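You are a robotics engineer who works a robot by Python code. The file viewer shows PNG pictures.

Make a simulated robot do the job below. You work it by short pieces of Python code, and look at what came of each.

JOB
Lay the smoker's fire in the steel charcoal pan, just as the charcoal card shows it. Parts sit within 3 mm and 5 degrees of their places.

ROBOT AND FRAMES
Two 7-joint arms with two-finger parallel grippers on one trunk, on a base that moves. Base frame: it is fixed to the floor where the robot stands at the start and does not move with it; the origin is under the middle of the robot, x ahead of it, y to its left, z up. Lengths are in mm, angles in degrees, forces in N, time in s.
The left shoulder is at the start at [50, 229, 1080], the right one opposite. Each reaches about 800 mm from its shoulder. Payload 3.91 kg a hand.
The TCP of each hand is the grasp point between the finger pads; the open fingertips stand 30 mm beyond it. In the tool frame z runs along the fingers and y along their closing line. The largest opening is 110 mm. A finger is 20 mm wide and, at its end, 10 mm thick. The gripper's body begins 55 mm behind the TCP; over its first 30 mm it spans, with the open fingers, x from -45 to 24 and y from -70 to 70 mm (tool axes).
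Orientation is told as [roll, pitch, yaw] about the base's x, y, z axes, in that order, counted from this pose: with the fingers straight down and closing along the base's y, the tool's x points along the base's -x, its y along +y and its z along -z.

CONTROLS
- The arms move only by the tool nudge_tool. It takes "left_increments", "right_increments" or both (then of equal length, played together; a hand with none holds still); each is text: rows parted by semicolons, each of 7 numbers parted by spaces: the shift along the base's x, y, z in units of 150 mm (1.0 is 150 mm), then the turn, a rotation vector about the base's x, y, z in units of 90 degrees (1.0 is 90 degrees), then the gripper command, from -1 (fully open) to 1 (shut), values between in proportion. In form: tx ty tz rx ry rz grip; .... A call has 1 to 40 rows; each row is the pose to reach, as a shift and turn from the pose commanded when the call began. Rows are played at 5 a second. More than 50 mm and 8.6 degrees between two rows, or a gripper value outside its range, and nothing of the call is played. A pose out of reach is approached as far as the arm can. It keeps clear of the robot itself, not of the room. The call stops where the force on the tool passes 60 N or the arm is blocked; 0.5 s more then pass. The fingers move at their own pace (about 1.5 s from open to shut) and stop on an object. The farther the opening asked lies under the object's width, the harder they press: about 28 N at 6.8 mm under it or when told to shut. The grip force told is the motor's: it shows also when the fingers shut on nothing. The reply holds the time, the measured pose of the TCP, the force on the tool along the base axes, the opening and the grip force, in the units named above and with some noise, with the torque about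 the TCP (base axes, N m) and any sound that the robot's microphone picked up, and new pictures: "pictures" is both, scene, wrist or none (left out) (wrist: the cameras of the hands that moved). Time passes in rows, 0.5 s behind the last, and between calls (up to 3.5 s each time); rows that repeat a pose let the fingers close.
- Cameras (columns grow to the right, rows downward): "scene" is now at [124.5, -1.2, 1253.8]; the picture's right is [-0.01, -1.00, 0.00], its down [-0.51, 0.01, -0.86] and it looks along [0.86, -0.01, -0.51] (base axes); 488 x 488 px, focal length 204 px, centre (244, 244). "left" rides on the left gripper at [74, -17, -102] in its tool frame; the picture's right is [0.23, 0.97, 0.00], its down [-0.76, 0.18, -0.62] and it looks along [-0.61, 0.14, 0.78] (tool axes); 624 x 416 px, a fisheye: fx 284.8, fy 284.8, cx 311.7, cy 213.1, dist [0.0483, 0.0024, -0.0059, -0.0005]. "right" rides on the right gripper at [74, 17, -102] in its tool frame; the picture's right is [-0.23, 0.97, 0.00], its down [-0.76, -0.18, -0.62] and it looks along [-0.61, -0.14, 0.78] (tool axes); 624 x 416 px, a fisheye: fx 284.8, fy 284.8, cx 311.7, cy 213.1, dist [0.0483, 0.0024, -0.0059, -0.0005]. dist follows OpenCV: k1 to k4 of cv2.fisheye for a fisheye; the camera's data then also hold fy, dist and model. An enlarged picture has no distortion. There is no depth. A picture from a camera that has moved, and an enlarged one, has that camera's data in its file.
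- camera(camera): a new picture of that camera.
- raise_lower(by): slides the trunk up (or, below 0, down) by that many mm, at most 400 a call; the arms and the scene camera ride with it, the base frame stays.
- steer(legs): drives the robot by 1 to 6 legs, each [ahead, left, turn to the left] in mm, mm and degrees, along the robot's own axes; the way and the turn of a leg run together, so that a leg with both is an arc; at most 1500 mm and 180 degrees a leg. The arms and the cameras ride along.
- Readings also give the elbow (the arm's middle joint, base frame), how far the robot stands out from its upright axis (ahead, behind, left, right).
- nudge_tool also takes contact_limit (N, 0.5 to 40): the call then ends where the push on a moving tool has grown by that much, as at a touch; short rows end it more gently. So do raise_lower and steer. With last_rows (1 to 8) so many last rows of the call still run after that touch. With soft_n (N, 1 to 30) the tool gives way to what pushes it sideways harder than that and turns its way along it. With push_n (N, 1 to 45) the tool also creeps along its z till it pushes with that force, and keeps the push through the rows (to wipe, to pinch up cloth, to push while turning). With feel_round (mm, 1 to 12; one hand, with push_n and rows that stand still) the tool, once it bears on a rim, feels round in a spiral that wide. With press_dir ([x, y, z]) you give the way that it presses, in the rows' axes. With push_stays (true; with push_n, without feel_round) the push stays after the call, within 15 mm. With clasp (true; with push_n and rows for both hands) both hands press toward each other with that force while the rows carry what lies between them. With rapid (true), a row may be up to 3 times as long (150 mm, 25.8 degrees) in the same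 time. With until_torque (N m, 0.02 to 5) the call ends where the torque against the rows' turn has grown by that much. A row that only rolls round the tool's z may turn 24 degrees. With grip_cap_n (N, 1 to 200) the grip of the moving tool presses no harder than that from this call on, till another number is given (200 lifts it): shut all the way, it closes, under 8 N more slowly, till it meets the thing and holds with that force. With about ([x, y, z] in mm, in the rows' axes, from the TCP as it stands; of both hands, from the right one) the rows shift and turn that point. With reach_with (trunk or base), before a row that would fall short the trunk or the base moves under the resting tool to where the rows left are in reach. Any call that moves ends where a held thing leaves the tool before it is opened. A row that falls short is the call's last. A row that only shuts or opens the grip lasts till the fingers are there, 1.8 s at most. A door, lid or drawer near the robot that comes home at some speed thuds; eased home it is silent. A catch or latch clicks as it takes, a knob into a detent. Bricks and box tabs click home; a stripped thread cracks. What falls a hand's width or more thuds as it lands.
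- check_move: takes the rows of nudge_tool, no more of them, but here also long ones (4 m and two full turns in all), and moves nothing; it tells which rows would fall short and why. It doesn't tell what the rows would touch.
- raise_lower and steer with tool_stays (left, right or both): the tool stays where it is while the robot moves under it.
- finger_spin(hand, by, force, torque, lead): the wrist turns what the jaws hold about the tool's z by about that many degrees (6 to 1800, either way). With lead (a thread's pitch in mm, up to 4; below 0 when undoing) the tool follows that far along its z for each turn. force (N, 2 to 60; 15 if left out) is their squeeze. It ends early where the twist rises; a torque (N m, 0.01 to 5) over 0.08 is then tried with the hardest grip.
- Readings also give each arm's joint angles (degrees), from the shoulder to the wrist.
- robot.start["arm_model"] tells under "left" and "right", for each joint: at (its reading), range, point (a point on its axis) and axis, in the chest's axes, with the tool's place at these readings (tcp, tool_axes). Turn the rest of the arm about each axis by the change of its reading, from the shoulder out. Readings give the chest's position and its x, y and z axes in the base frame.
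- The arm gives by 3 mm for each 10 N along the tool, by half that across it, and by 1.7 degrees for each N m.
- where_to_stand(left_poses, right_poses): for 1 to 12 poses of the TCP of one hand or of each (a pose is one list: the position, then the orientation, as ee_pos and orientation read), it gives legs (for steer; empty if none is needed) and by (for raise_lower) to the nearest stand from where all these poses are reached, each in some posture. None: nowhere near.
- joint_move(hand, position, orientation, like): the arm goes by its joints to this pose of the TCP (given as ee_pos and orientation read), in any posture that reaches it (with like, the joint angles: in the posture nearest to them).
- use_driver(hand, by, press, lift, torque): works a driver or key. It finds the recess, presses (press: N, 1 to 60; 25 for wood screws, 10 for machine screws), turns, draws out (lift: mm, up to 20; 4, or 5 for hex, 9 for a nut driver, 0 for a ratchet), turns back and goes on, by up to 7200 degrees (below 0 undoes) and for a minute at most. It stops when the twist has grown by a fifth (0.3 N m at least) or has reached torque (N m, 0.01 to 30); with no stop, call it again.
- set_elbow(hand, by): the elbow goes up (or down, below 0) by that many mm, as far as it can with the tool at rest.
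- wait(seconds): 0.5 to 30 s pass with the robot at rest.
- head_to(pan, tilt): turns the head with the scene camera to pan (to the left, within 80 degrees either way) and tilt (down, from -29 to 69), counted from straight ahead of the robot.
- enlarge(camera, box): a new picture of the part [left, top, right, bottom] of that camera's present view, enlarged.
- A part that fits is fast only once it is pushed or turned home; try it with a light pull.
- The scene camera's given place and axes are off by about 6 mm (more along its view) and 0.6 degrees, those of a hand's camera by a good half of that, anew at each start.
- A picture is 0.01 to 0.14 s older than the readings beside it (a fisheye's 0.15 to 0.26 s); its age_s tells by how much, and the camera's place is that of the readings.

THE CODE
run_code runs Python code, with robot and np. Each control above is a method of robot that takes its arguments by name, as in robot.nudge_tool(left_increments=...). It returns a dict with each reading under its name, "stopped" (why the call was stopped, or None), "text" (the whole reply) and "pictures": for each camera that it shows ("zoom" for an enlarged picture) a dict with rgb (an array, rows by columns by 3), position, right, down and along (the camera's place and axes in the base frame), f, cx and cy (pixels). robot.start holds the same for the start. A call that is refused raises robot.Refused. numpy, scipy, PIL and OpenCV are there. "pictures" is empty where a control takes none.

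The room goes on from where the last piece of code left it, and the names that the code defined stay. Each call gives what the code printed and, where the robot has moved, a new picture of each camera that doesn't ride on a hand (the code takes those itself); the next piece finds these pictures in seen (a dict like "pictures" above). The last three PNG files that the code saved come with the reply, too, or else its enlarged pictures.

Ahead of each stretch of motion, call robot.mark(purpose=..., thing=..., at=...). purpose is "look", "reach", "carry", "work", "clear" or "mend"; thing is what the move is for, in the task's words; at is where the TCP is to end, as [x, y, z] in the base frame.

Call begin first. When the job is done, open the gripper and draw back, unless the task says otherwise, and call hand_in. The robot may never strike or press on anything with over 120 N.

Request:
begin()

```text
The code runs in /workdir/runs/start0.
time_s: 0.0
left_ee_pos: [383.4, 165.5, 1146.2]
left_orientation: [0.0, 0.0, -0.1]
left_ft_force: [0.1, 0.5, 0.2]
left_torque: [0.01, 0.01, 0.02]
left_grip_width: 109.9
left_finger_force: 0.0
left_joint angles: [117.1, 39.0, -76.2, 99.5, -61.6, 115.2, -110.3]
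left_elbow: [272.4, 408.3, 1200.6]
right_ee_pos: [381.1, -167.8, 1100.5]
right_orientation: [0.0, 0.0, 0.0]
right_ft_force: [1.0, -0.4, -0.3]
right_torque: [0.0, 0.01, -0.02]
right_grip_width: 110.1
right_finger_force: 0.1
right_joint angles: [106.4, 41.0, -69.7, 106.5, -67.5, 115.2, -107.2]
right_elbow: [284.3, -417.8, 1153.0]
trunk travel left (down, up): [-300.0, 203.0]
robot x, y, heading: [-2.9, -4.0, -0.0]
stands out: [428.0, 295.0, 476.0, 486.0]
chest position: [0.2, 0.0, 1079.6]
chest axes: [[1.0, 0.0, 0.0], [0.0, 1.0, 0.0], [0.0, 0.0, 1.0]]
head pan, tilt: [-0.7, 30.7]
at 0 s; pictures: scene
```

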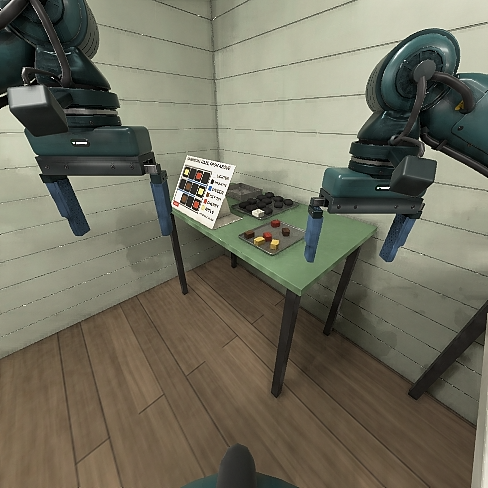

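```python
from PIL import Image
import json
s=robot.start
print({k:v for k,v in s.items() if k not in('pictures','text')})
p=s['pictures']['scene']
print({k:v for k,v in p.items() if k!='rgb'})
r=robot.enlarge(camera='scene',box=[160,140,320,280])
z=r['pictures']['zoom']; print({k:(v if k!='rgb' else v.shape) for k,v in z.items()})
Image.fromarray(z['rgb']).save('a.png')
r=robot.enlarge(camera='scene',box=[165,150,245,230])
Image.fromarray(r['pictures']['zoom']['rgb']).save('b.png')
r=robot.enlarge(camera='scene',box=[225,180,310,265])
Image.fromarray(r['pictures']['zoom']['rgb']).save('c.png')
```

```text
{'stopped': None, 'time_s': 0.0, 'left_ee_pos': [383.4, 165.5, 1146.2], 'left_orientation': [0.0, 0.0, -0.1], 'left_ft_force': [0.1, 0.5, 0.2], 'left_torque': [0.01, 0.01, 0.02], 'left_grip_width': 109.9, 'left_finger_force': 0.0, 'left_joint angles': [117.1, 39.0, -76.2, 99.5, -61.6, 115.2, -110.3], 'left_elbow': [272.4, 408.3, 1200.6], 'right_ee_pos': [381.1, -167.8, 1100.5], 'right_orientation': [0.0, 0.0, 0.0], 'right_ft_force': [1.0, -0.4, -0.3], 'right_torque': [0.0, 0.01, -0.02], 'right_grip_width': 110.1, 'right_finger_force': 0.1, 'right_joint angles': [106.4, 41.0, -69.7, 106.5, -67.5, 115.2, -107.2], 'right_elbow': [284.3, -417.8, 1153.0], 'trunk travel left (down, up)': [-300.0, 203.0], 'robot x, y, heading': [-2.9, -4.0, -0.0], 'stands out': [428.0, 295.0, 476.0, 486.0], 'chest position': [0.2, 0.0, 1079.6], 'chest axes': [[1.0, 0.0, 0.0], [0.0, 1.0, 0.0], [0.0, 0.0, 1.0]], 'head pan, tilt': [-0.7, 30.7], 'arm_model': {'left': {'at': [117.1, 38.99, -76.19, 99.48, -61.61, 115.16, -110.34], 'range': [[-66.0, 170.0], [-23.0, 147.0], [-147.0, 147.0], [2.0, 144.0], [-164.0, 164.0], [-115.0, 115.0], [-172.0, 172.0]], 'point': [[50.0, 164.6, 0.0], [50.0, 229.0,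 0.0], [114.4, 287.5, 32.9], [273.2, 408.9, 119.6], [318.6, 337.5, 169.0], [382.9, 164.4, 255.9], [382.9, 164.4, 200.9]], 'axis': [[0.0, -1.0, 0.0], [-0.4555, 0.0, 0.8902], [-0.6919, -0.6292, -0.354], [0.576, -0.1855, -0.7961], [-0.3153, 0.8481, -0.4258], [0.9374, 0.3483, -0.0002], [0.0, 0.0007, 1.0]], 'slides': [False, False, False, False, False, False, False], 'tcp': [382.9, 164.3, 65.9], 'tool_axes': [[-1.0, -0.0008, 0.0], [-0.0008, 1.0, -0.0007], [0.0, -0.0007, -1.0]]}, 'right': {'at': [106.37, 41.01, -69.72, 106.46, -67.45, 115.16, -107.2], 'range': [[-66.0, 170.0], [-23.0, 147.0], [-147.0, 147.0], [2.0, 144.0], [-164.0, 164.0], [-115.0, 115.0], [-172.0, 172.0]], 'point': [[50.0, -164.6, 0.0], [50.0, -229.0, 0.0], [117.3, -290.0, 19.8], [284.3, -418.3, 76.0], [326.7, -343.8, 123.8], [381.3, -167.4, 210.5], [381.3, -167.5, 155.5]], 'axis': [[0.0, -1.0, 0.0], [0.2818, 0.0, -0.9595], [0.724, -0.6562, 0.2126], [-0.4826, -0.2615, 0.8359], [0.2676, 0.8647, 0.4251], [-0.9553, 0.2958, -0.0002], [0.0001, -0.0002, -1.0]], 'slides': [False, False, False, False, False, False, False], 'tcp': [381.3, -167.5, 20.5], 'tool_axes': [[-1.0, 0.0, -0.0001], [0.0, 1.0, -0.0002], [0.0001, -0.0002, -1.0]]}}}
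{'position': array([ 1.2450e+02, -1.2000e+00,  1.2538e+03]), 'right': array([-0.0127, -0.9999,  0.    ]), 'down': array([-0.5109,  0.0065, -0.8596]), 'along': array([ 0.8596, -0.0109, -0.5109]), 'f': 203.5, 'cx': 244.0, 'cy': 244.0, 'age_s': 0.022}
{'position': array([ 1.2450e+02, -1.2000e+00,  1.2538e+03]), 'right': array([-0.0127, -0.9999,  0.    ]), 'down': array([-0.5109,  0.0065, -0.8596]), 'along': array([ 0.8596, -0.0109, -0.5109]), 'f': 620.5, 'cx': 256.2, 'cy': 347.7, 'age_s': 0.022, 'rgb': (488, 488, 3)}
at 0 s; pictures: a.png, b.png, c.png
```

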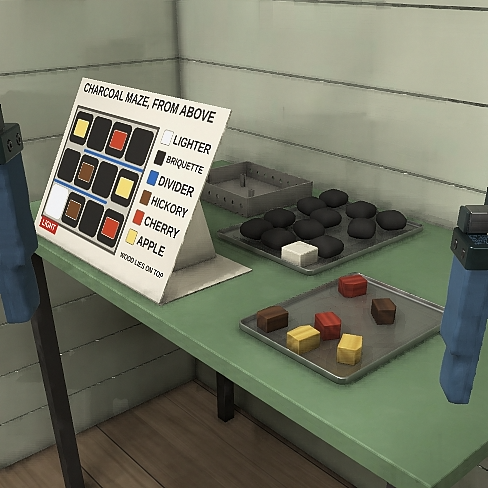

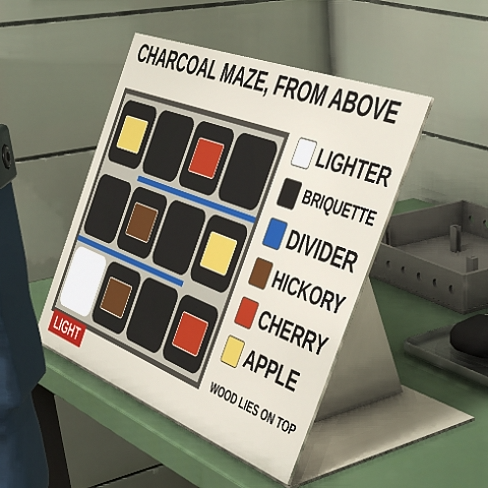

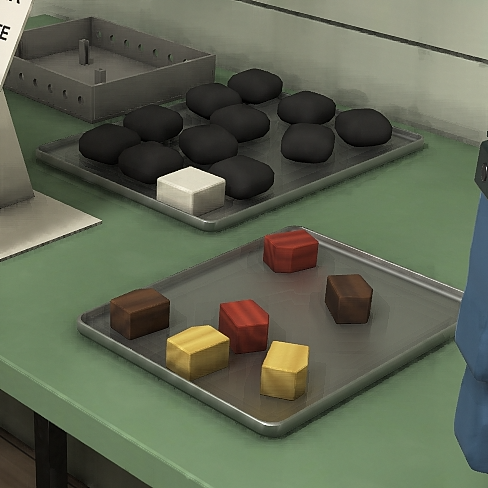

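```python
import cv2
def ray(p,u,v):
    if 'dist' in p and p.get('dist') is not None:
        K=np.array([[p['f'],0,p['cx']],[0,p.get('fy',p['f']),p['cy']],[0,0,1.]])
        q=cv2.fisheye.undistortPoints(np.array([[[u,v]]],float),K,np.array(p['dist'],float))[0,0]
        x,y=q
    else:
        x=(u-p['cx'])/p['f']; y=(v-p['cy'])/p['f']
    d=np.array(p['along'])+x*np.array(p['right'])+y*np.array(p['down'])
    return d/np.linalg.norm(d)
def hit(p,u,v,z):
    d=ray(p,u,v); o=np.array(p['position']); return o+d*(z-o[2])/d[2]
def proj(p,P):
    P=np.atleast_2d(np.array(P,float))-np.array(p['position'])
    c=np.stack([P@np.array(p['right']),P@np.array(p['down']),P@np.array(p['along'])],1)
    if p.get('dist') is not None:
        r=np.hypot(c[:,0],c[:,1]); th=np.arctan2(r,c[:,2]); k=p['dist']
        td=th*(1+k[0]*th**2+k[1]*th**4+k[2]*th**6+k[3]*th**8); s=td/np.maximum(r,1e-9)
        return np.stack([p['cx']+p['f']*s*c[:,0],p['cy']+p.get('fy',p['f'])*s*c[:,1]],1)
    return np.stack([p['cx']+p['f']*c[:,0]/c[:,2],p['cy']+p['f']*c[:,1]/c[:,2]],1)
def zoom(cam,box,name=None,scale=1):
    z=robot.enlarge(camera=cam,box=[int(b) for b in box])['pictures']['zoom']
    if name:
        im=Image.fromarray(z['rgb'])
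        if scale!=1: im=im.resize((int(im.width*scale),int(im.height*scale)),Image.LANCZOS)
        im.save(name)
    return z
np.set_printoptions(precision=1,suppress=True)
z0=zoom('scene',[150,160,410,420],'a.png',2)
for c in ('left','right'):
    q=robot.camera(camera=c)['pictures'][c]
    Image.fromarray(q['rgb']).save(c+'.png')
print({k:v for k,v in q.items() if k!='rgb'})
print(hit(p,277,397,0),hit(p,185,294,0),hit(p,327,336,0),hit(p,234,268,0))
```

```text
{'position': array([ 306.6, -150.3, 1202.5]), 'right': array([0.2, 1. , 0. ]), 'down': array([ 0.8, -0.2,  0.6]), 'along': array([ 0.6, -0.1, -0.8]), 'f': 284.8, 'cx': 311.7, 'cy': 213.1, 'fy': 284.8, 'dist': array([ 0.,  0., -0., -0.]), 'model': 'fisheye', 'age_s': 0.238}
[ 637.5 -183.4    0. ] [1405.5  486.     0. ] [ 993.5 -580.7    0. ] [1762.7   78.7    0. ]
at 0 s; pictures: a.png, left.png, right.png
```

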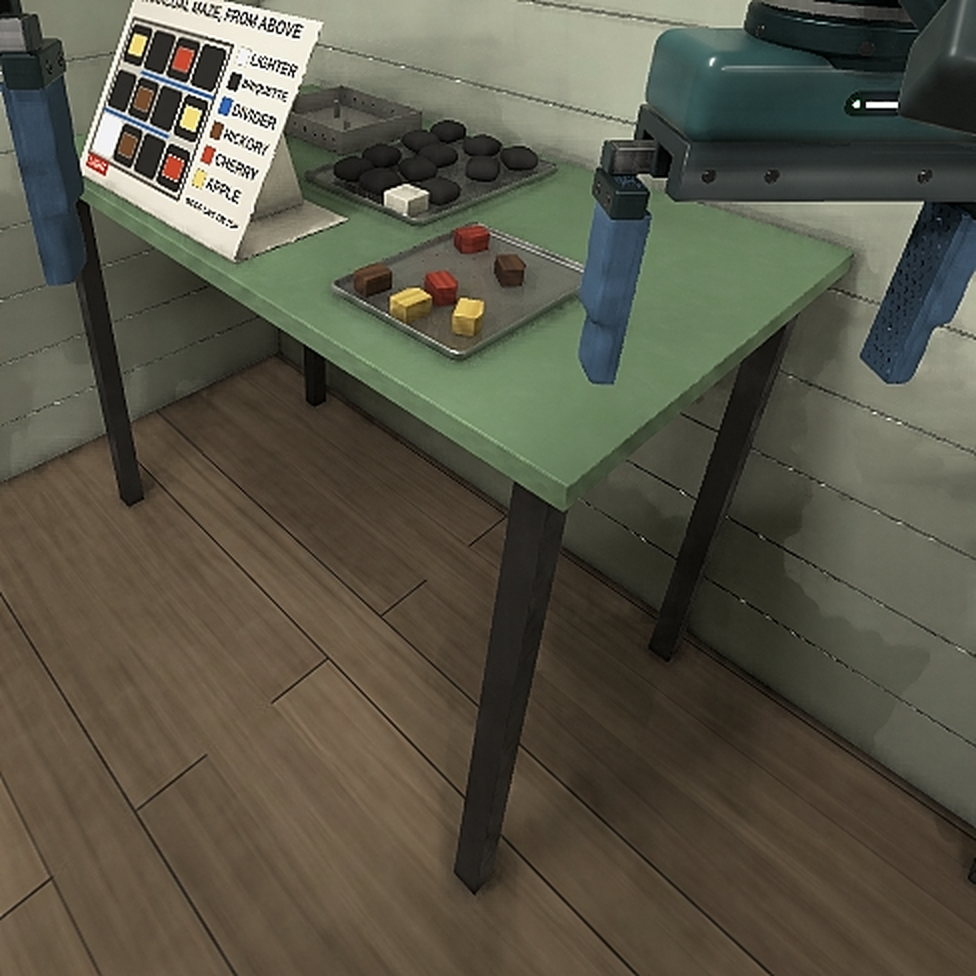

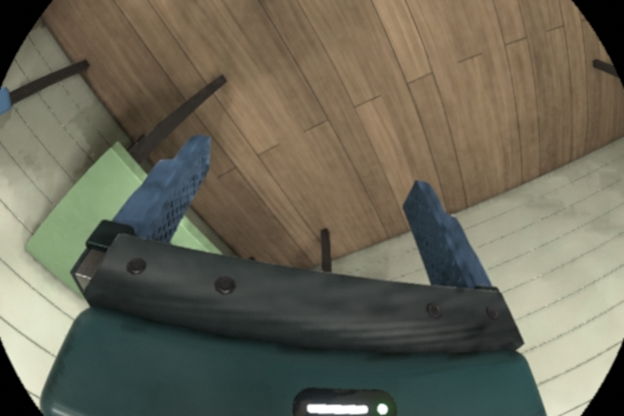

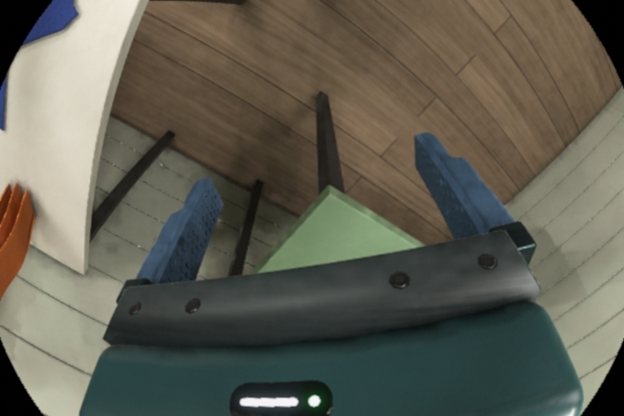

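```python
robot.mark(purpose='look',thing='dividers',at=[381,-168,1100])
r=robot.head_to(pan=-65,tilt=35)
print(r['text'])
p1=r['pictures']['scene']
Image.fromarray(p1['rgb']).resize((976,976),Image.LANCZOS).save('a.png')
```

```text
time_s: 1.8
left_ee_pos: [383.4, 165.5, 1146.2]
left_orientation: [0.0, 0.0, -0.1]
left_ft_force: [-0.8, 0.9, 0.2]
left_torque: [0.02, -0.05, 0.01]
left_grip_width: 109.9
left_finger_force: 0.0
left_joint angles: [117.1, 39.0, -76.2, 99.5, -61.6, 115.2, -110.3]
left_elbow: [272.4, 408.3, 1200.6]
right_ee_pos: [381.1, -167.8, 1100.5]
right_orientation: [0.0, 0.0, 0.0]
right_ft_force: [0.4, 0.2, -0.1]
right_torque: [0.0, -0.02, -0.01]
right_grip_width: 110.1
right_finger_force: 0.0
right_joint angles: [106.4, 41.0, -69.7, 106.5, -67.5, 115.2, -107.2]
right_elbow: [284.3, -417.8, 1153.0]
trunk travel left (down, up): [-300.0, 203.0]
robot x, y, heading: [-2.9, -4.0, -0.0]
stands out: [428.0, 295.0, 476.0, 486.0]
chest position: [0.2, 0.0, 1079.6]
chest axes: [[1.0, 0.0, 0.0], [0.0, 1.0, 0.0], [0.0, 0.0, 1.0]]
head pan, tilt: [-64.9, 35.0]
at 2 s; pictures: scene, a.png
```

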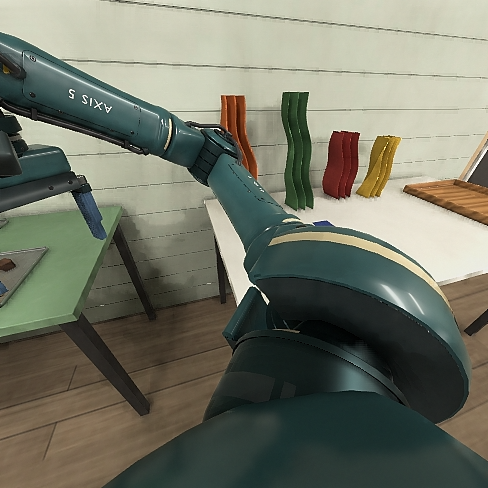

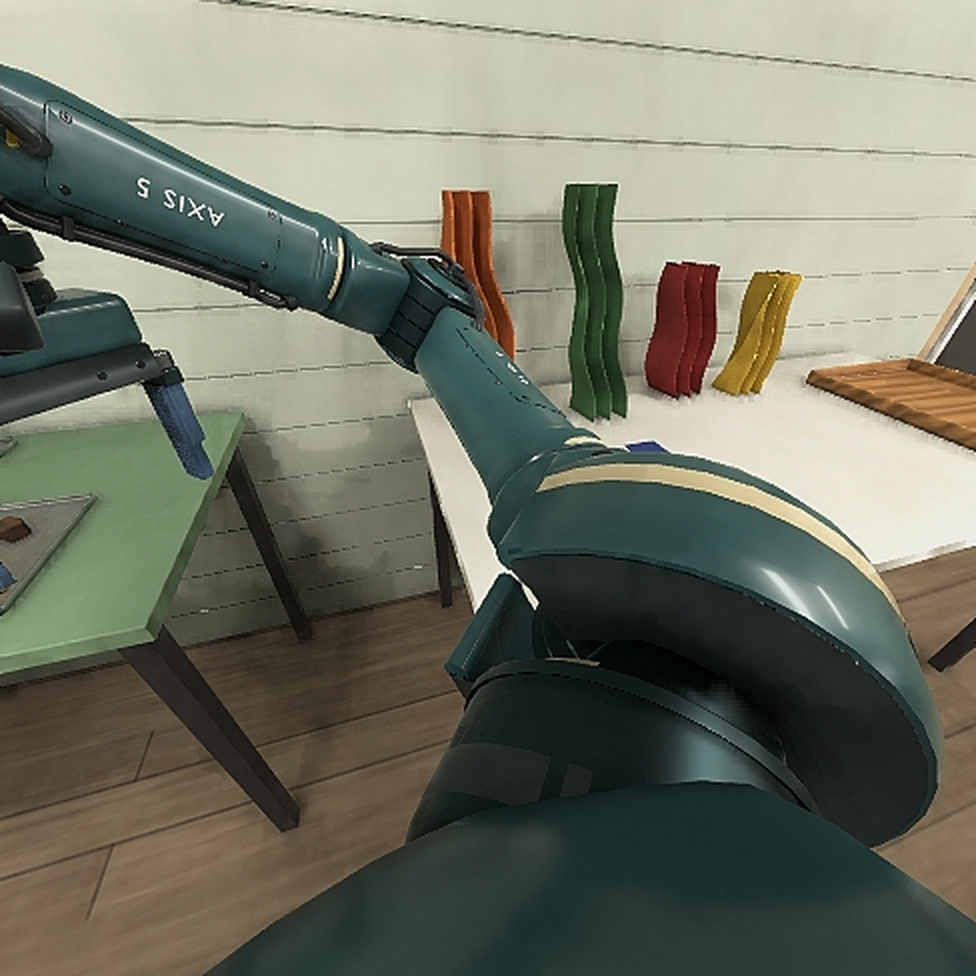

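```python
z=zoom('scene',[0,220,110,330],'a.png',2)
z=zoom('scene',[260,170,360,270],'b.png',1)
```

```text
at 2 s; pictures: a.png, b.png
```

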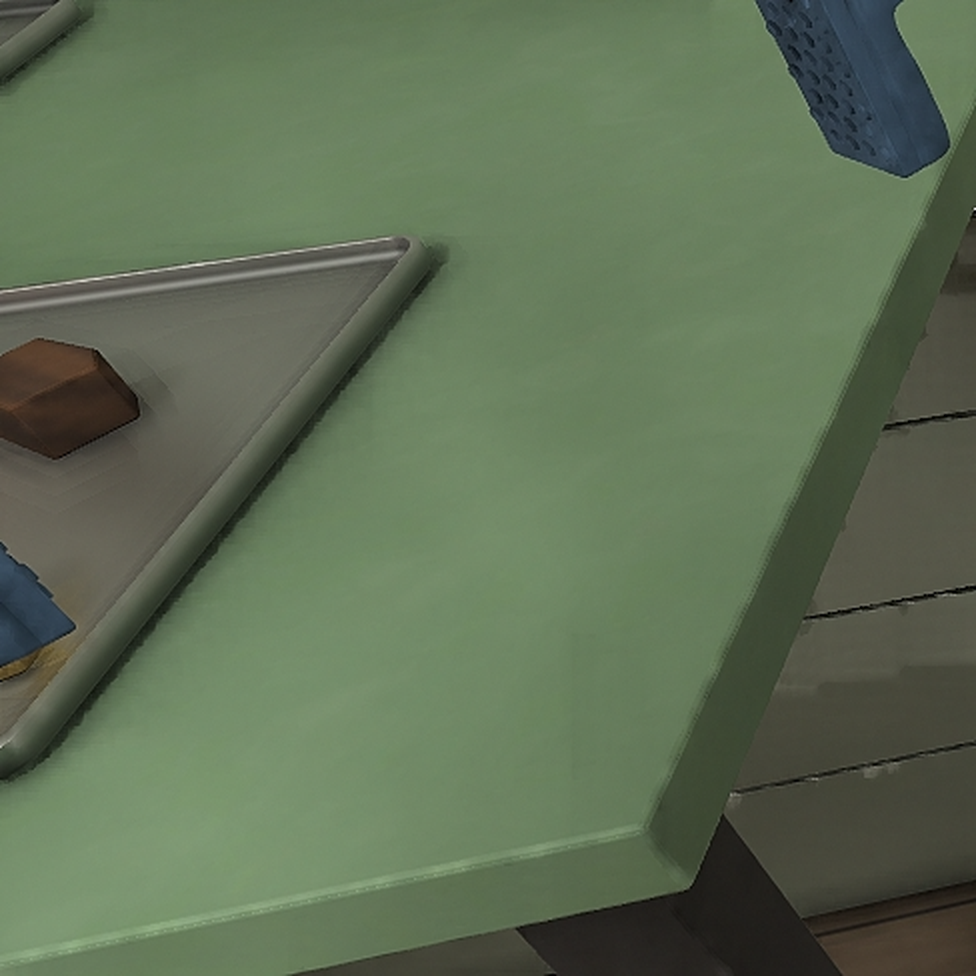

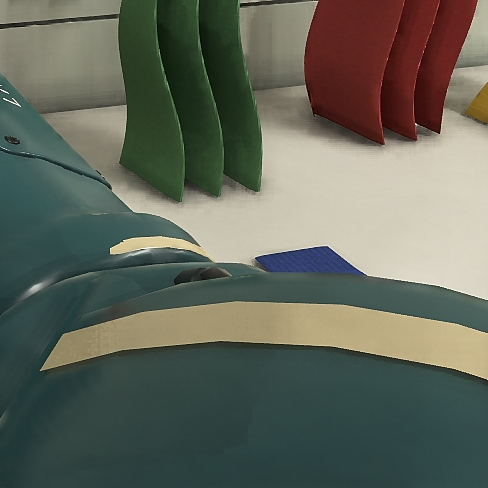

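```python
np.set_printoptions(precision=3,suppress=True)
for h in (720,750,780,800,820):
    print(h,hit(z0,567/2,487/2,h),hit(z0,853/2,251/2,h), hit(p1,151/2,631/2,h),hit(p1,243/2,413/2,h))
print(hit(z0,474/2,893/2,0),hit(z0,133/2,505/2,0),hit(z0,668/2,660/2,0),hit(z0,317/2,406/2,0))
print(hit(p1,285/2,831/2,0),hit(p1,305/2,640/2,0),hit(p1,447/2,607/2,0),hit(p1,937/2,670/2,0))
# wall-floor lines
print(hit(p,0,357,0),hit(p,100,315,0),hit(p,175,278,0),hit(z0,280/2,355/2,0),hit(z0,960/2,825/2,0))
```

```text
720 [ 686.531 -220.969  720.   ] [1213.425 -812.41   720.   ] [ 686.66  -211.315  720.   ] [1234.185 -808.864  720.   ]
750 [ 654.944 -208.618  750.   ] [1152.226 -766.819  750.   ] [ 651.456 -204.069  750.   ] [1167.795 -767.583  750.   ]
780 [ 623.358 -196.267  780.   ] [1091.028 -721.229  780.   ] [ 616.252 -196.823  780.   ] [1101.405 -726.301  780.   ]
800 [ 602.3   -188.033  800.   ] [1050.229 -690.835  800.   ] [ 592.783 -191.992  800.   ] [1057.145 -698.78   800.   ]
820 [ 581.242 -179.799  820.   ] [1009.43  -660.441  820.   ] [ 569.314 -187.162  820.   ] [1012.886 -671.259  820.   ]
[ 633.422 -179.018    0.   ] [1399.336  480.835    0.   ] [ 994.841 -587.975    0.   ] [1760.313   73.957    0.   ]
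[ 653.981 -174.8      0.   ] [1008.199 -589.755    0.   ] [ 630.752 -922.064    0.   ] [ -940.951 -1378.373     0.   ]
[ 874.498 1510.645    0.   ] [1192.006 1079.569    0.   ] [1615.889  629.453    0.   ] [2007.733  190.076    0.   ] [ 712.584 -927.842    0.   ]
at 2 s; pictures: none, as the robot has not moved
```

```python
A=np.array([607,-190.]); an=np.radians(-49.0); W=np.array([np.cos(an),np.sin(an)]); U=np.array([-W[1],W[0]])
def T(P): return np.round([(P[:2]-A)@W,(P[:2]-A)@U])
for n,(u,v,h) in dict(trayW1=(459,357,795),trayW2=(333,288,795),trayW3=(478,224,795),card1=(238,260,790),card2=(80,170,790),card3=(347,218,790),b1=(422,222,795),b2=(308,176,795),b3=(556,165,795),pan1=(350,155,790),pan2=(422,108,830),pan3=(338,86,830),fr=(853,251,790),edge=(85,185,790)).items():
    print(n,T(hit(z0,u/2,v/2,h)))
for P in ([874,1510],[1192,1079],[1616,629],[2008,190],[712,-928],[640,-922],[0,0]): print(T(np.array(P,float)))
print(T(hit(p1,410/2,400/2,780)),T(hit(p1,478/2,620/2,780)))
```

```text
trayW1 [ 82. 194.]
trayW2 [ 81. 402.]
trayW3 [368. 410.]
card1 [ 42. 555.]
card2 [  36. 1031.]
card3 [246. 563.]
b1 [311. 470.]
b2 [306. 732.]
b3 [666. 484.]
pan1 [441. 776.]
pan2 [659. 806.]
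pan3 [ 647. 1049.]
fr [694.  11.]
edge [ 10. 957.]
[-1108.  1317.]
[-574. 1274.]
[  44. 1299.]
[ 632. 1307.]
[ 626. -405.]
[ 574. -455.]
[-542. -333.]
[ 694. -425.] [ -91. -420.]
at 2 s; pictures: none, as the robot has not moved
```

```python
def B(w,u,z=0): return np.array([*(A+w*W+u*U),z])
def hit_u(p,a,b,u0):
    d=ray(p,a,b); o=np.array(p['position']); t=(u0-(o[:2]-A)@U)/(d[:2]@U); P=o+t*d; return T(P),P[2]
print(hit_u(p,236,166,557), hit_u(p,187,155,1000))
for w,u in ((550,900),(640,1000),(640,600)):
    P=B(w,u,830)
    print(w,u,P,robot.where_to_stand(left_poses=[[*P,0,0,-49]])['text'])
print(robot.where_to_stand(left_poses=[[*B(550,900,830),0,0,-49]],right_poses=[[*B(550,600,830),0,0,-49]])['text'])
```

```text
(array([200., 557.]), np.float64(1076.086046355343)) (array([ 179., 1000.]), np.float64(1085.538787008947))
550 900 [1647.071  -14.637  830.   ] legs: None
by: None
640 1000 [1781.587  -16.955  830.   ] legs: None
by: None
640 600 [1479.704 -279.379  830.   ] legs: None
by: None
legs: None
by: None
at 2 s; pictures: scene
```

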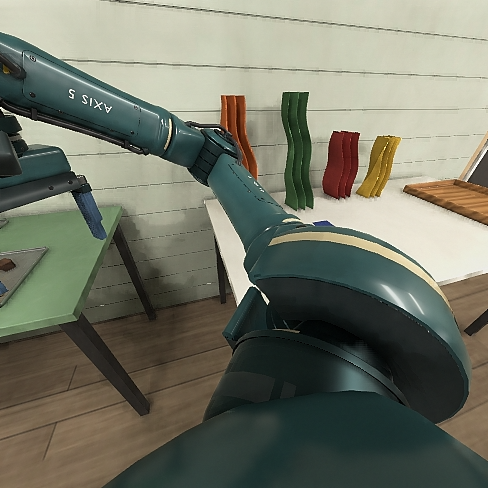

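```python
robot.mark(purpose='look',thing='way to the table',at=[381,-168,1100])
r=robot.head_to(pan=0,tilt=45)
p2=r['pictures']['scene']
print({k:v for k,v in p2.items() if k!='rgb'})
Image.fromarray(p2['rgb']).resize((976,976),Image.LANCZOS).save('a.png')
for P in ([700,229,860],[800,229,860],[900,229,860],[1100,229,860],[1300,229,860]):
    print(P,robot.where_to_stand(left_poses=[[*P,0,0,0]])['text'])
```

```text
{'position': array([ 114.8,   -0.1, 1231.3]), 'right': array([-0.001, -1.   ,  0.   ]), 'down': array([-0.706,  0.001, -0.708]), 'along': array([ 0.708, -0.001, -0.706]), 'f': 203.5, 'cx': 244.0, 'cy': 244.0, 'age_s': 0.052}
[700, 229, 860] legs: [[225.0, 0.0, 0.0]]
by: 0.0
[800, 229, 860] legs: [[300.0, 0.0, 0.0]]
by: 0.0
[900, 229, 860] legs: [[375.0, 75.0, 0.0]]
by: 0.0
[1100, 229, 860] legs: [[525.0, 150.0, 0.0], [0.0, 0.0, -15.0]]
by: 0.0
[1300, 229, 860] legs: [[825.0, 300.0, 0.0], [0.0, 0.0, -15.0]]
by: 0.0
at 4 s; pictures: scene, a.png
```

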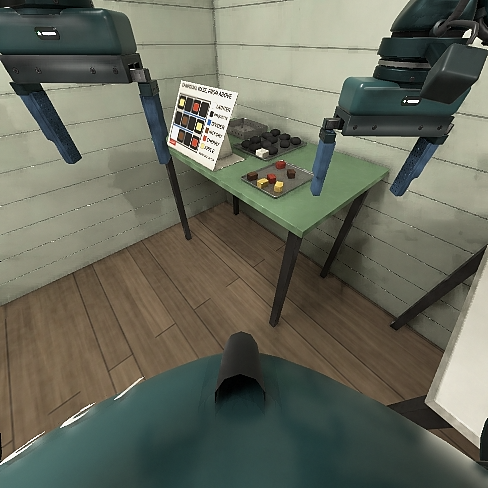

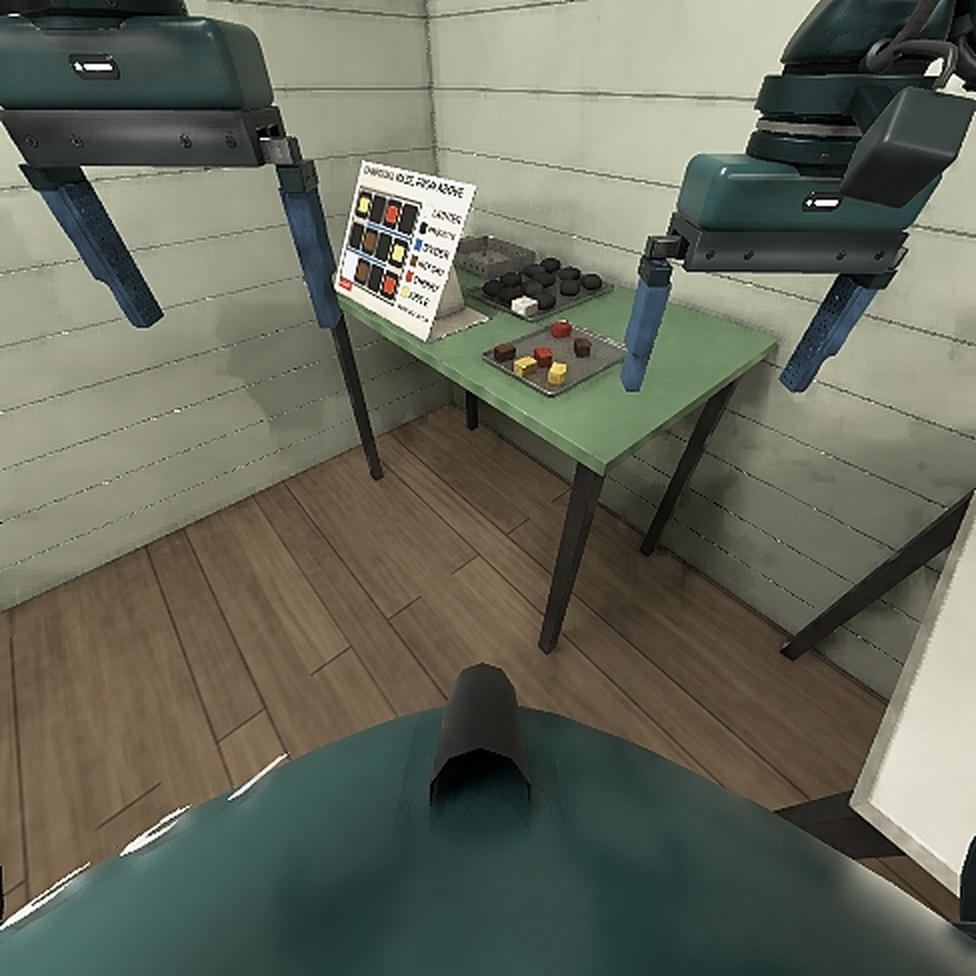

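```python
def leg_to(cur,goal):
    th=np.radians(goal[2]-cur[2]); h=np.radians(cur[2])
    d=np.array([[np.cos(h),np.sin(h)],[-np.sin(h),np.cos(h)]])@(np.array(goal[:2])-np.array(cur[:2]))
    if abs(th)<1e-6: return [float(d[0]),float(d[1]),0.]
    V=np.array([[np.sin(th),-(1-np.cos(th))],[1-np.cos(th),np.sin(th)]])/th
    a=np.linalg.solve(V,d); return [float(a[0]),float(a[1]),float(np.degrees(th))]
g=B(-400,600)
leg=leg_to([-2.9,-4,0],[g[0],g[1],-49]); print(g,leg)
robot.mark(purpose='reach',thing='table with the charcoal pan',at=[float(x) for x in B(-17,765,1146)])
r=robot.steer(legs=[leg]); print(r['text'])
p3=r['pictures']['scene']
Image.fromarray(p3['rgb']).resize((976,976),Image.LANCZOS).save('a.png')
```

```text
[797.402 505.519   0.   ] [533.0461744661189, 820.2930926609636, -49.0]
time_s: 10.9
left_ee_pos: [1174.5, 326.8, 1146.3]
left_orientation: [-0.2, 0.0, -49.0]
left_ft_force: [-0.8, -0.1, 0.4]
left_torque: [0.04, -0.02, 0.02]
left_grip_width: 109.9
left_finger_force: 0.0
left_joint angles: [117.1, 39.0, -76.2, 99.5, -61.6, 115.2, -110.3]
left_elbow: [1286.1, 570.1, 1198.0]
right_ee_pos: [922.1, 110.3, 1100.9]
right_orientation: [0.0, 0.0, -49.1]
right_ft_force: [0.2, -0.4, -0.2]
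right_torque: [0.03, -0.01, -0.03]
right_grip_width: 110.1
right_finger_force: 0.1
right_joint angles: [106.4, 41.0, -69.7, 106.5, -67.4, 115.2, -107.2]
right_elbow: [667.8, 17.2, 1154.2]
trunk travel left (down, up): [-300.0, 203.0]
robot x, y, heading: [797.7, 510.3, -49.3]
stands out: [428.0, 295.0, 476.0, 486.0]
chest position: [798.7, 508.1, 1079.8]
chest axes: [[0.6551, -0.7555, -0.0001], [0.7555, 0.6551, -0.0003], [0.0003, 0.0001, 1.0]]
head pan, tilt: [-0.1, 44.9]
cut short: leg 1
at 11 s; pictures: scene, a.png
```

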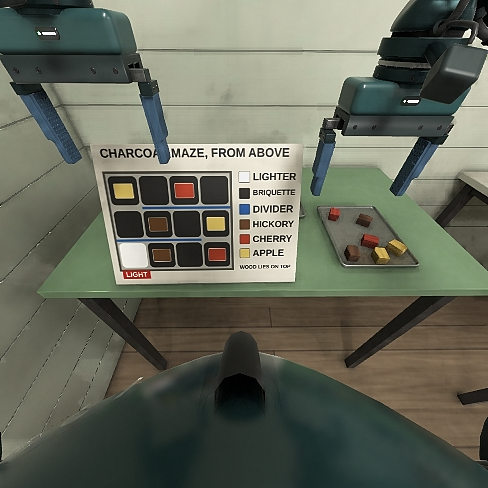

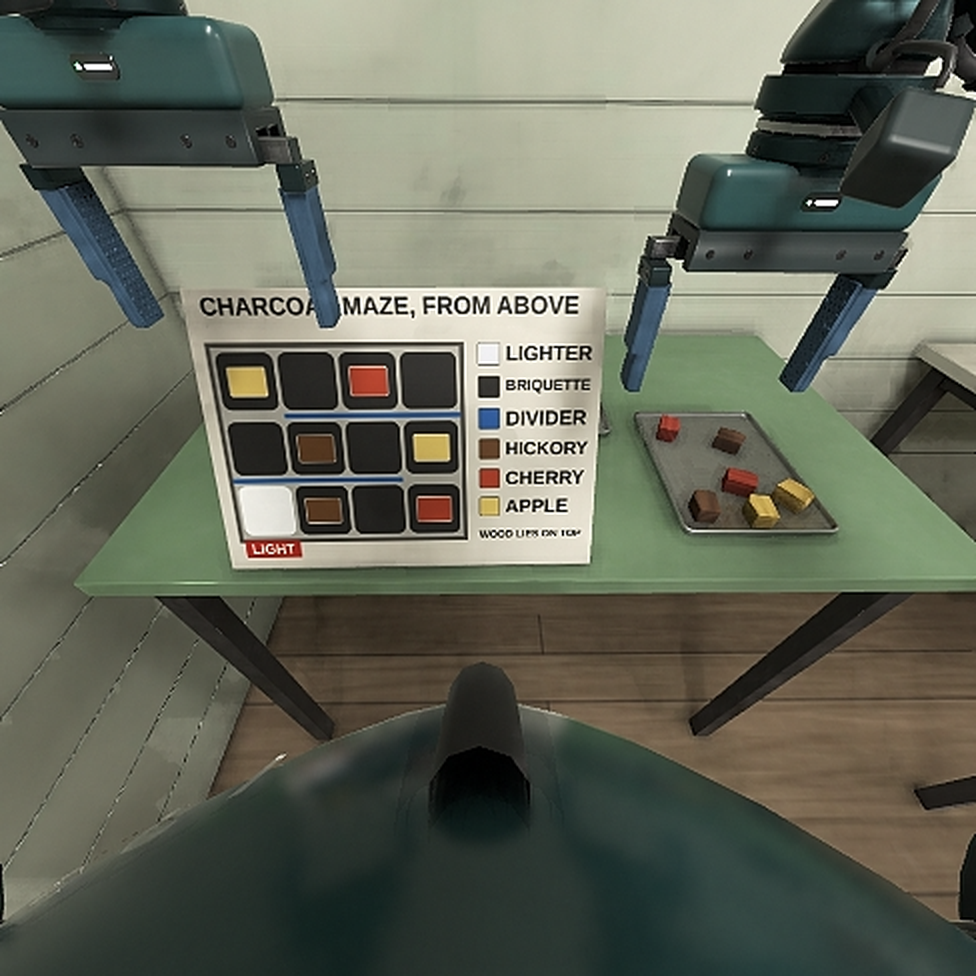

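```python
print(r['stopped'], r.get('cut short'))
def tri(obs):
    M=np.zeros((3,3)); b=np.zeros(3)
    for p_,u,v in obs:
        d=ray(p_,u,v); Q=np.eye(3)-np.outer(d,d); M+=Q; b+=Q@np.array(p_['position'])
    X=np.linalg.solve(M,b)
    res=[np.linalg.norm(np.cross(X-np.array(p_['position']),ray(p_,u,v))) for p_,u,v in obs]
    return X,np.round(res,1)
for n,o in dict(cardBR=[(z0,238/2,260/2),(p3,589/2,564/2)],cardTR=[(z0,323/2,20/2),(p3,605/2,288/2)],farR=[(z0,853/2,251/2),(p3,757/2,335/2)],
   cardTL=[(p2,362/2,161/2),(p3,181/2,289/2)],trayNR=[(z0,459/2,357/2),(p3,838/2,532/2)],trayNL=[(z0,333/2,288/2),(p3,686/2,532/2)],trayFL=[(z0,478/2,224/2),(p3,635/2,412/2)]).items():
    X,res=tri(o); print(n,X,T(X),res)
zc=zoom('scene',[90,160,250,290],'a.png',2)
zw=zoom('scene',[290,180,430,280],'b.png',2)
```

```text
None leg 1
cardBR [966.777 131.62  830.64 ] [ -7. 483.] [3.4 3.4]
cardTR [1065.906   22.712 1090.868] [141. 486.] [4.2 4.2]
farR [1000.614 -654.051  825.429] [608.  -7.] [1.1 1.1]
cardTL [1363.927  302.748 1094.195] [125. 895.] [3. 3.]
trayNR [ 753.204 -113.846  830.218] [ 38. 160.] [1.2 1.2]
trayNL [898.087  12.332 830.26 ] [ 38. 352.] [0.8 0.8]
trayFL [1065.584 -180.862  835.321] [294. 352.] [0.5 0.5]
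at 11 s; pictures: a.png, b.png
```

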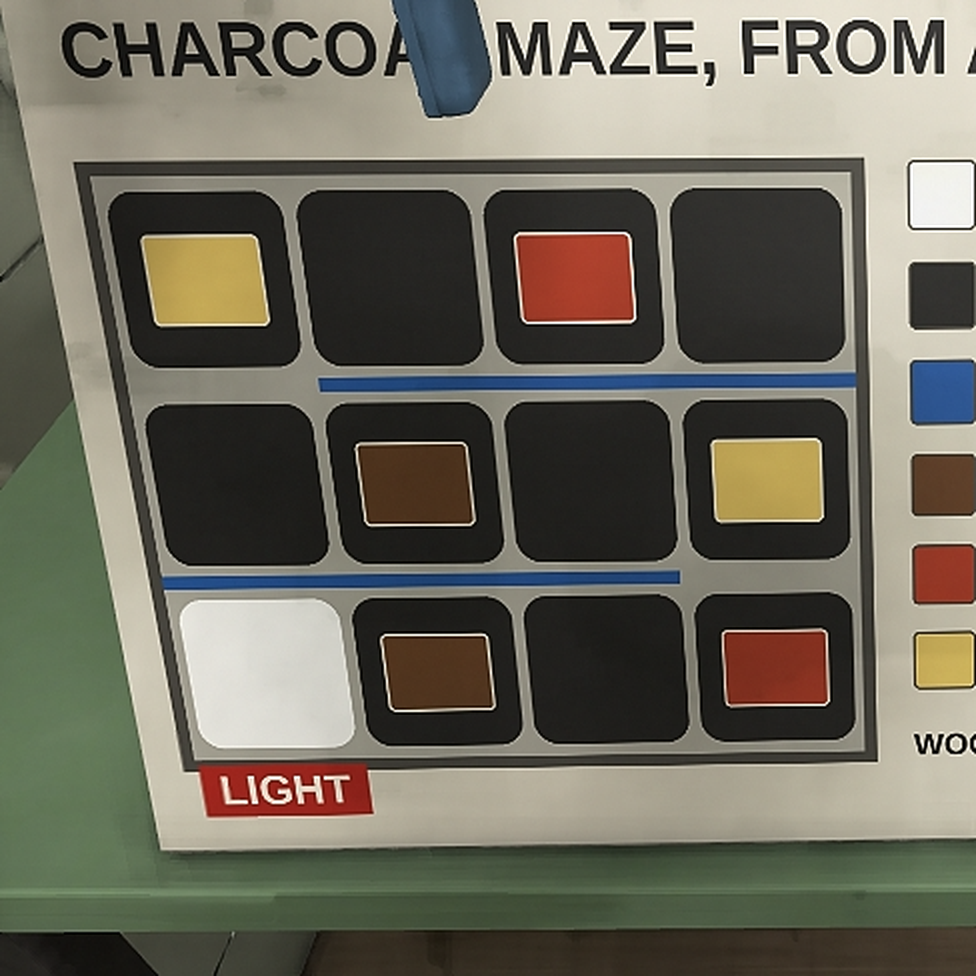

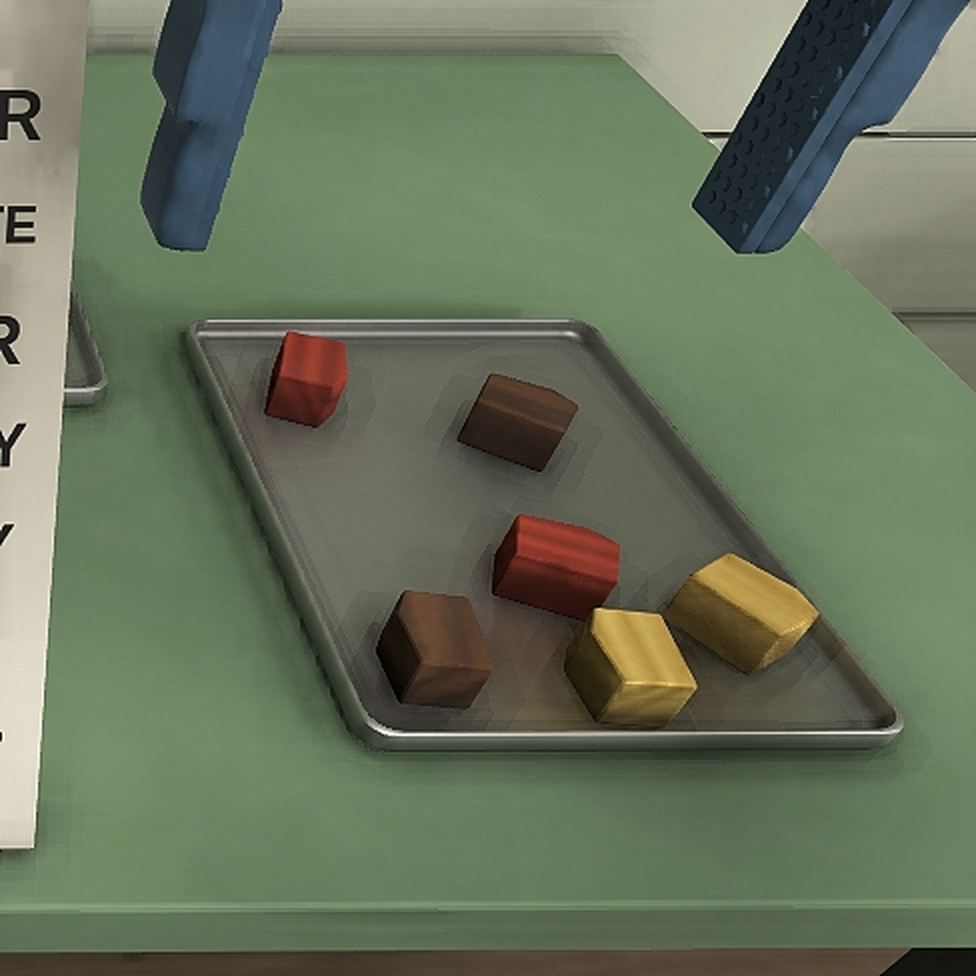

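```python
robot.mark(purpose='reach',thing='charcoal pan behind the card',at=[1174,327,1346])
r=robot.raise_lower(by=200); print(r['text'])
def cam(c,name=None,scale=1):
    q=robot.camera(camera=c)['pictures'][c]
    if name:
        im=Image.fromarray(q['rgb'])
        if scale!=1: im=im.resize((int(im.width*scale),int(im.height*scale)),Image.LANCZOS)
        im.save(name)
    return q
p4=cam('scene'); l4=cam('left','b.png',1.6); r4=cam('right','c.png',1.6)
z4=zoom('scene',[110,160,330,300],'a.png',2)
```

```text
time_s: 14.0
left_ee_pos: [1174.5, 325.6, 1346.1]
left_orientation: [-0.2, 0.0, -49.0]
left_ft_force: [0.2, 0.3, 0.3]
left_torque: [0.0, -0.02, -0.02]
left_grip_width: 109.9
left_finger_force: 0.1
left_joint angles: [117.0, 39.1, -76.2, 99.7, -61.6, 115.0, -110.3]
left_elbow: [1287.5, 568.8, 1399.3]
right_ee_pos: [921.9, 109.6, 1298.9]
right_orientation: [0.0, 0.0, -49.1]
right_ft_force: [-0.7, 0.5, 0.0]
right_torque: [-0.02, 0.02, 0.01]
right_grip_width: 110.1
right_finger_force: 0.1
right_joint angles: [106.3, 41.1, -69.9, 106.6, -67.5, 114.9, -107.2]
right_elbow: [668.1, 20.3, 1351.9]
trunk travel left (down, up): [-500.0, 3.0]
robot x, y, heading: [797.6, 510.3, -49.3]
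stands out: [428.0, 295.0, 476.0, 487.0]
chest position: [800.2, 508.2, 1279.6]
chest axes: [[0.6552, -0.7555, -0.0001], [0.7555, 0.6552, 0.0], [0.0001, -0.0001, 1.0]]
head pan, tilt: [-0.1, 44.9]
at 14 s; pictures: scene, b.png, c.png, a.png
```

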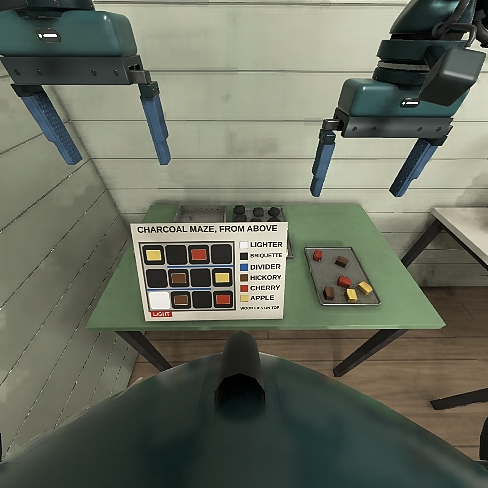

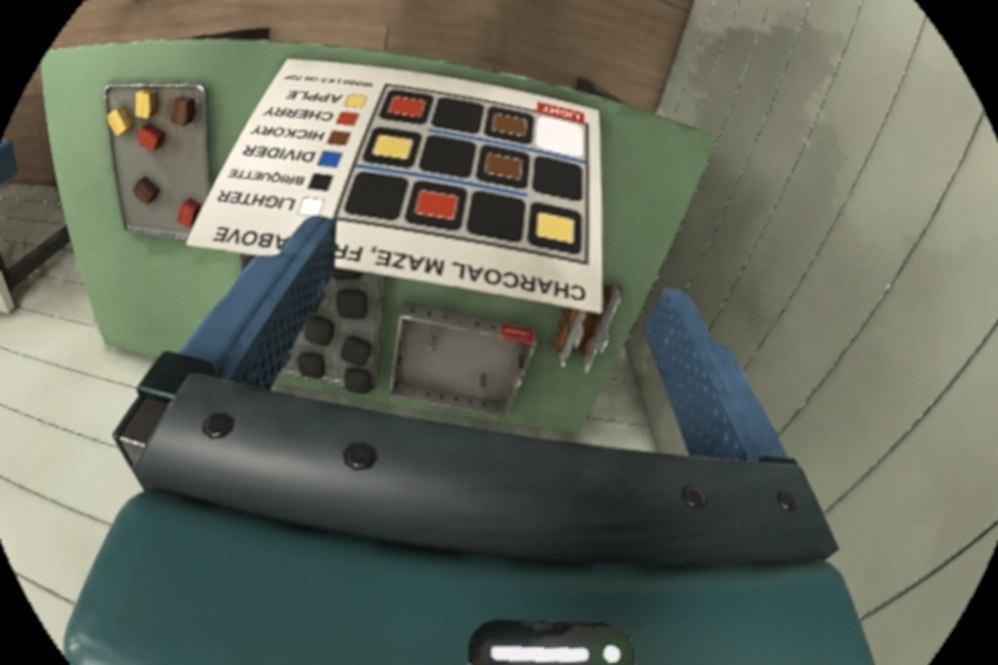

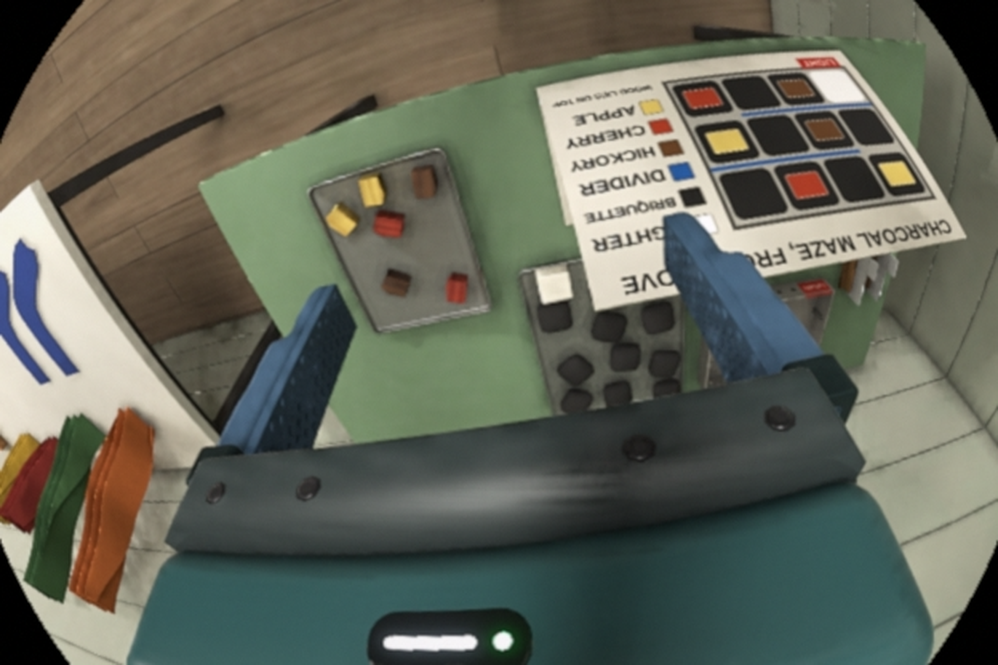

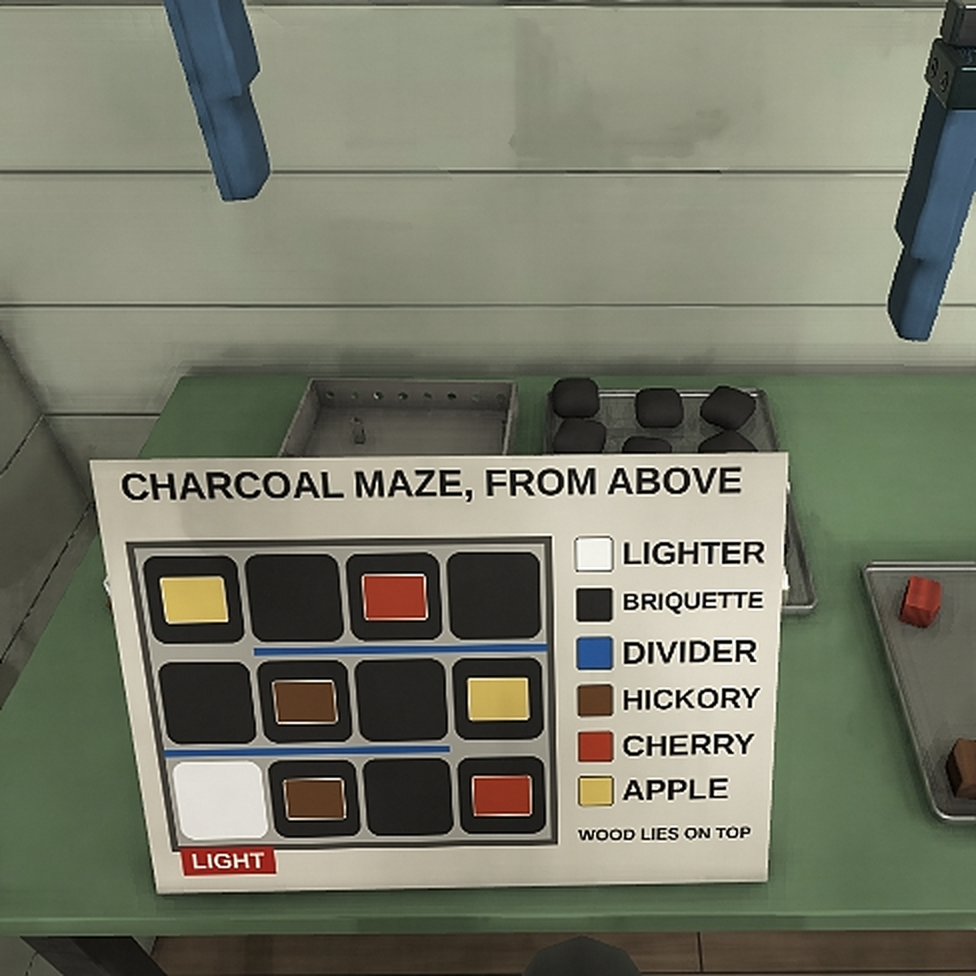

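```python
zl1=zoom('left',[235,175,345,270],'a.png',2)
zl2=zoom('left',[335,165,405,245],'b.png',2)
zr1=zoom('right',[320,150,450,260],'c.png',2)
print({k:(v if k!='rgb' else v.shape) for k,v in zl1.items()})
```

```text
{'position': array([1111.2,  370.6, 1446.8]), 'right': array([ 0.586,  0.81 , -0.   ]), 'down': array([ 0.634, -0.459,  0.622]), 'along': array([ 0.504, -0.365, -0.783]), 'f': 1571.0, 'cx': 437.1, 'cy': 257.4, 'age_s': 0.165, 'rgb': (624, 624, 3)}
at 14 s; pictures: a.png, b.png, c.png
```

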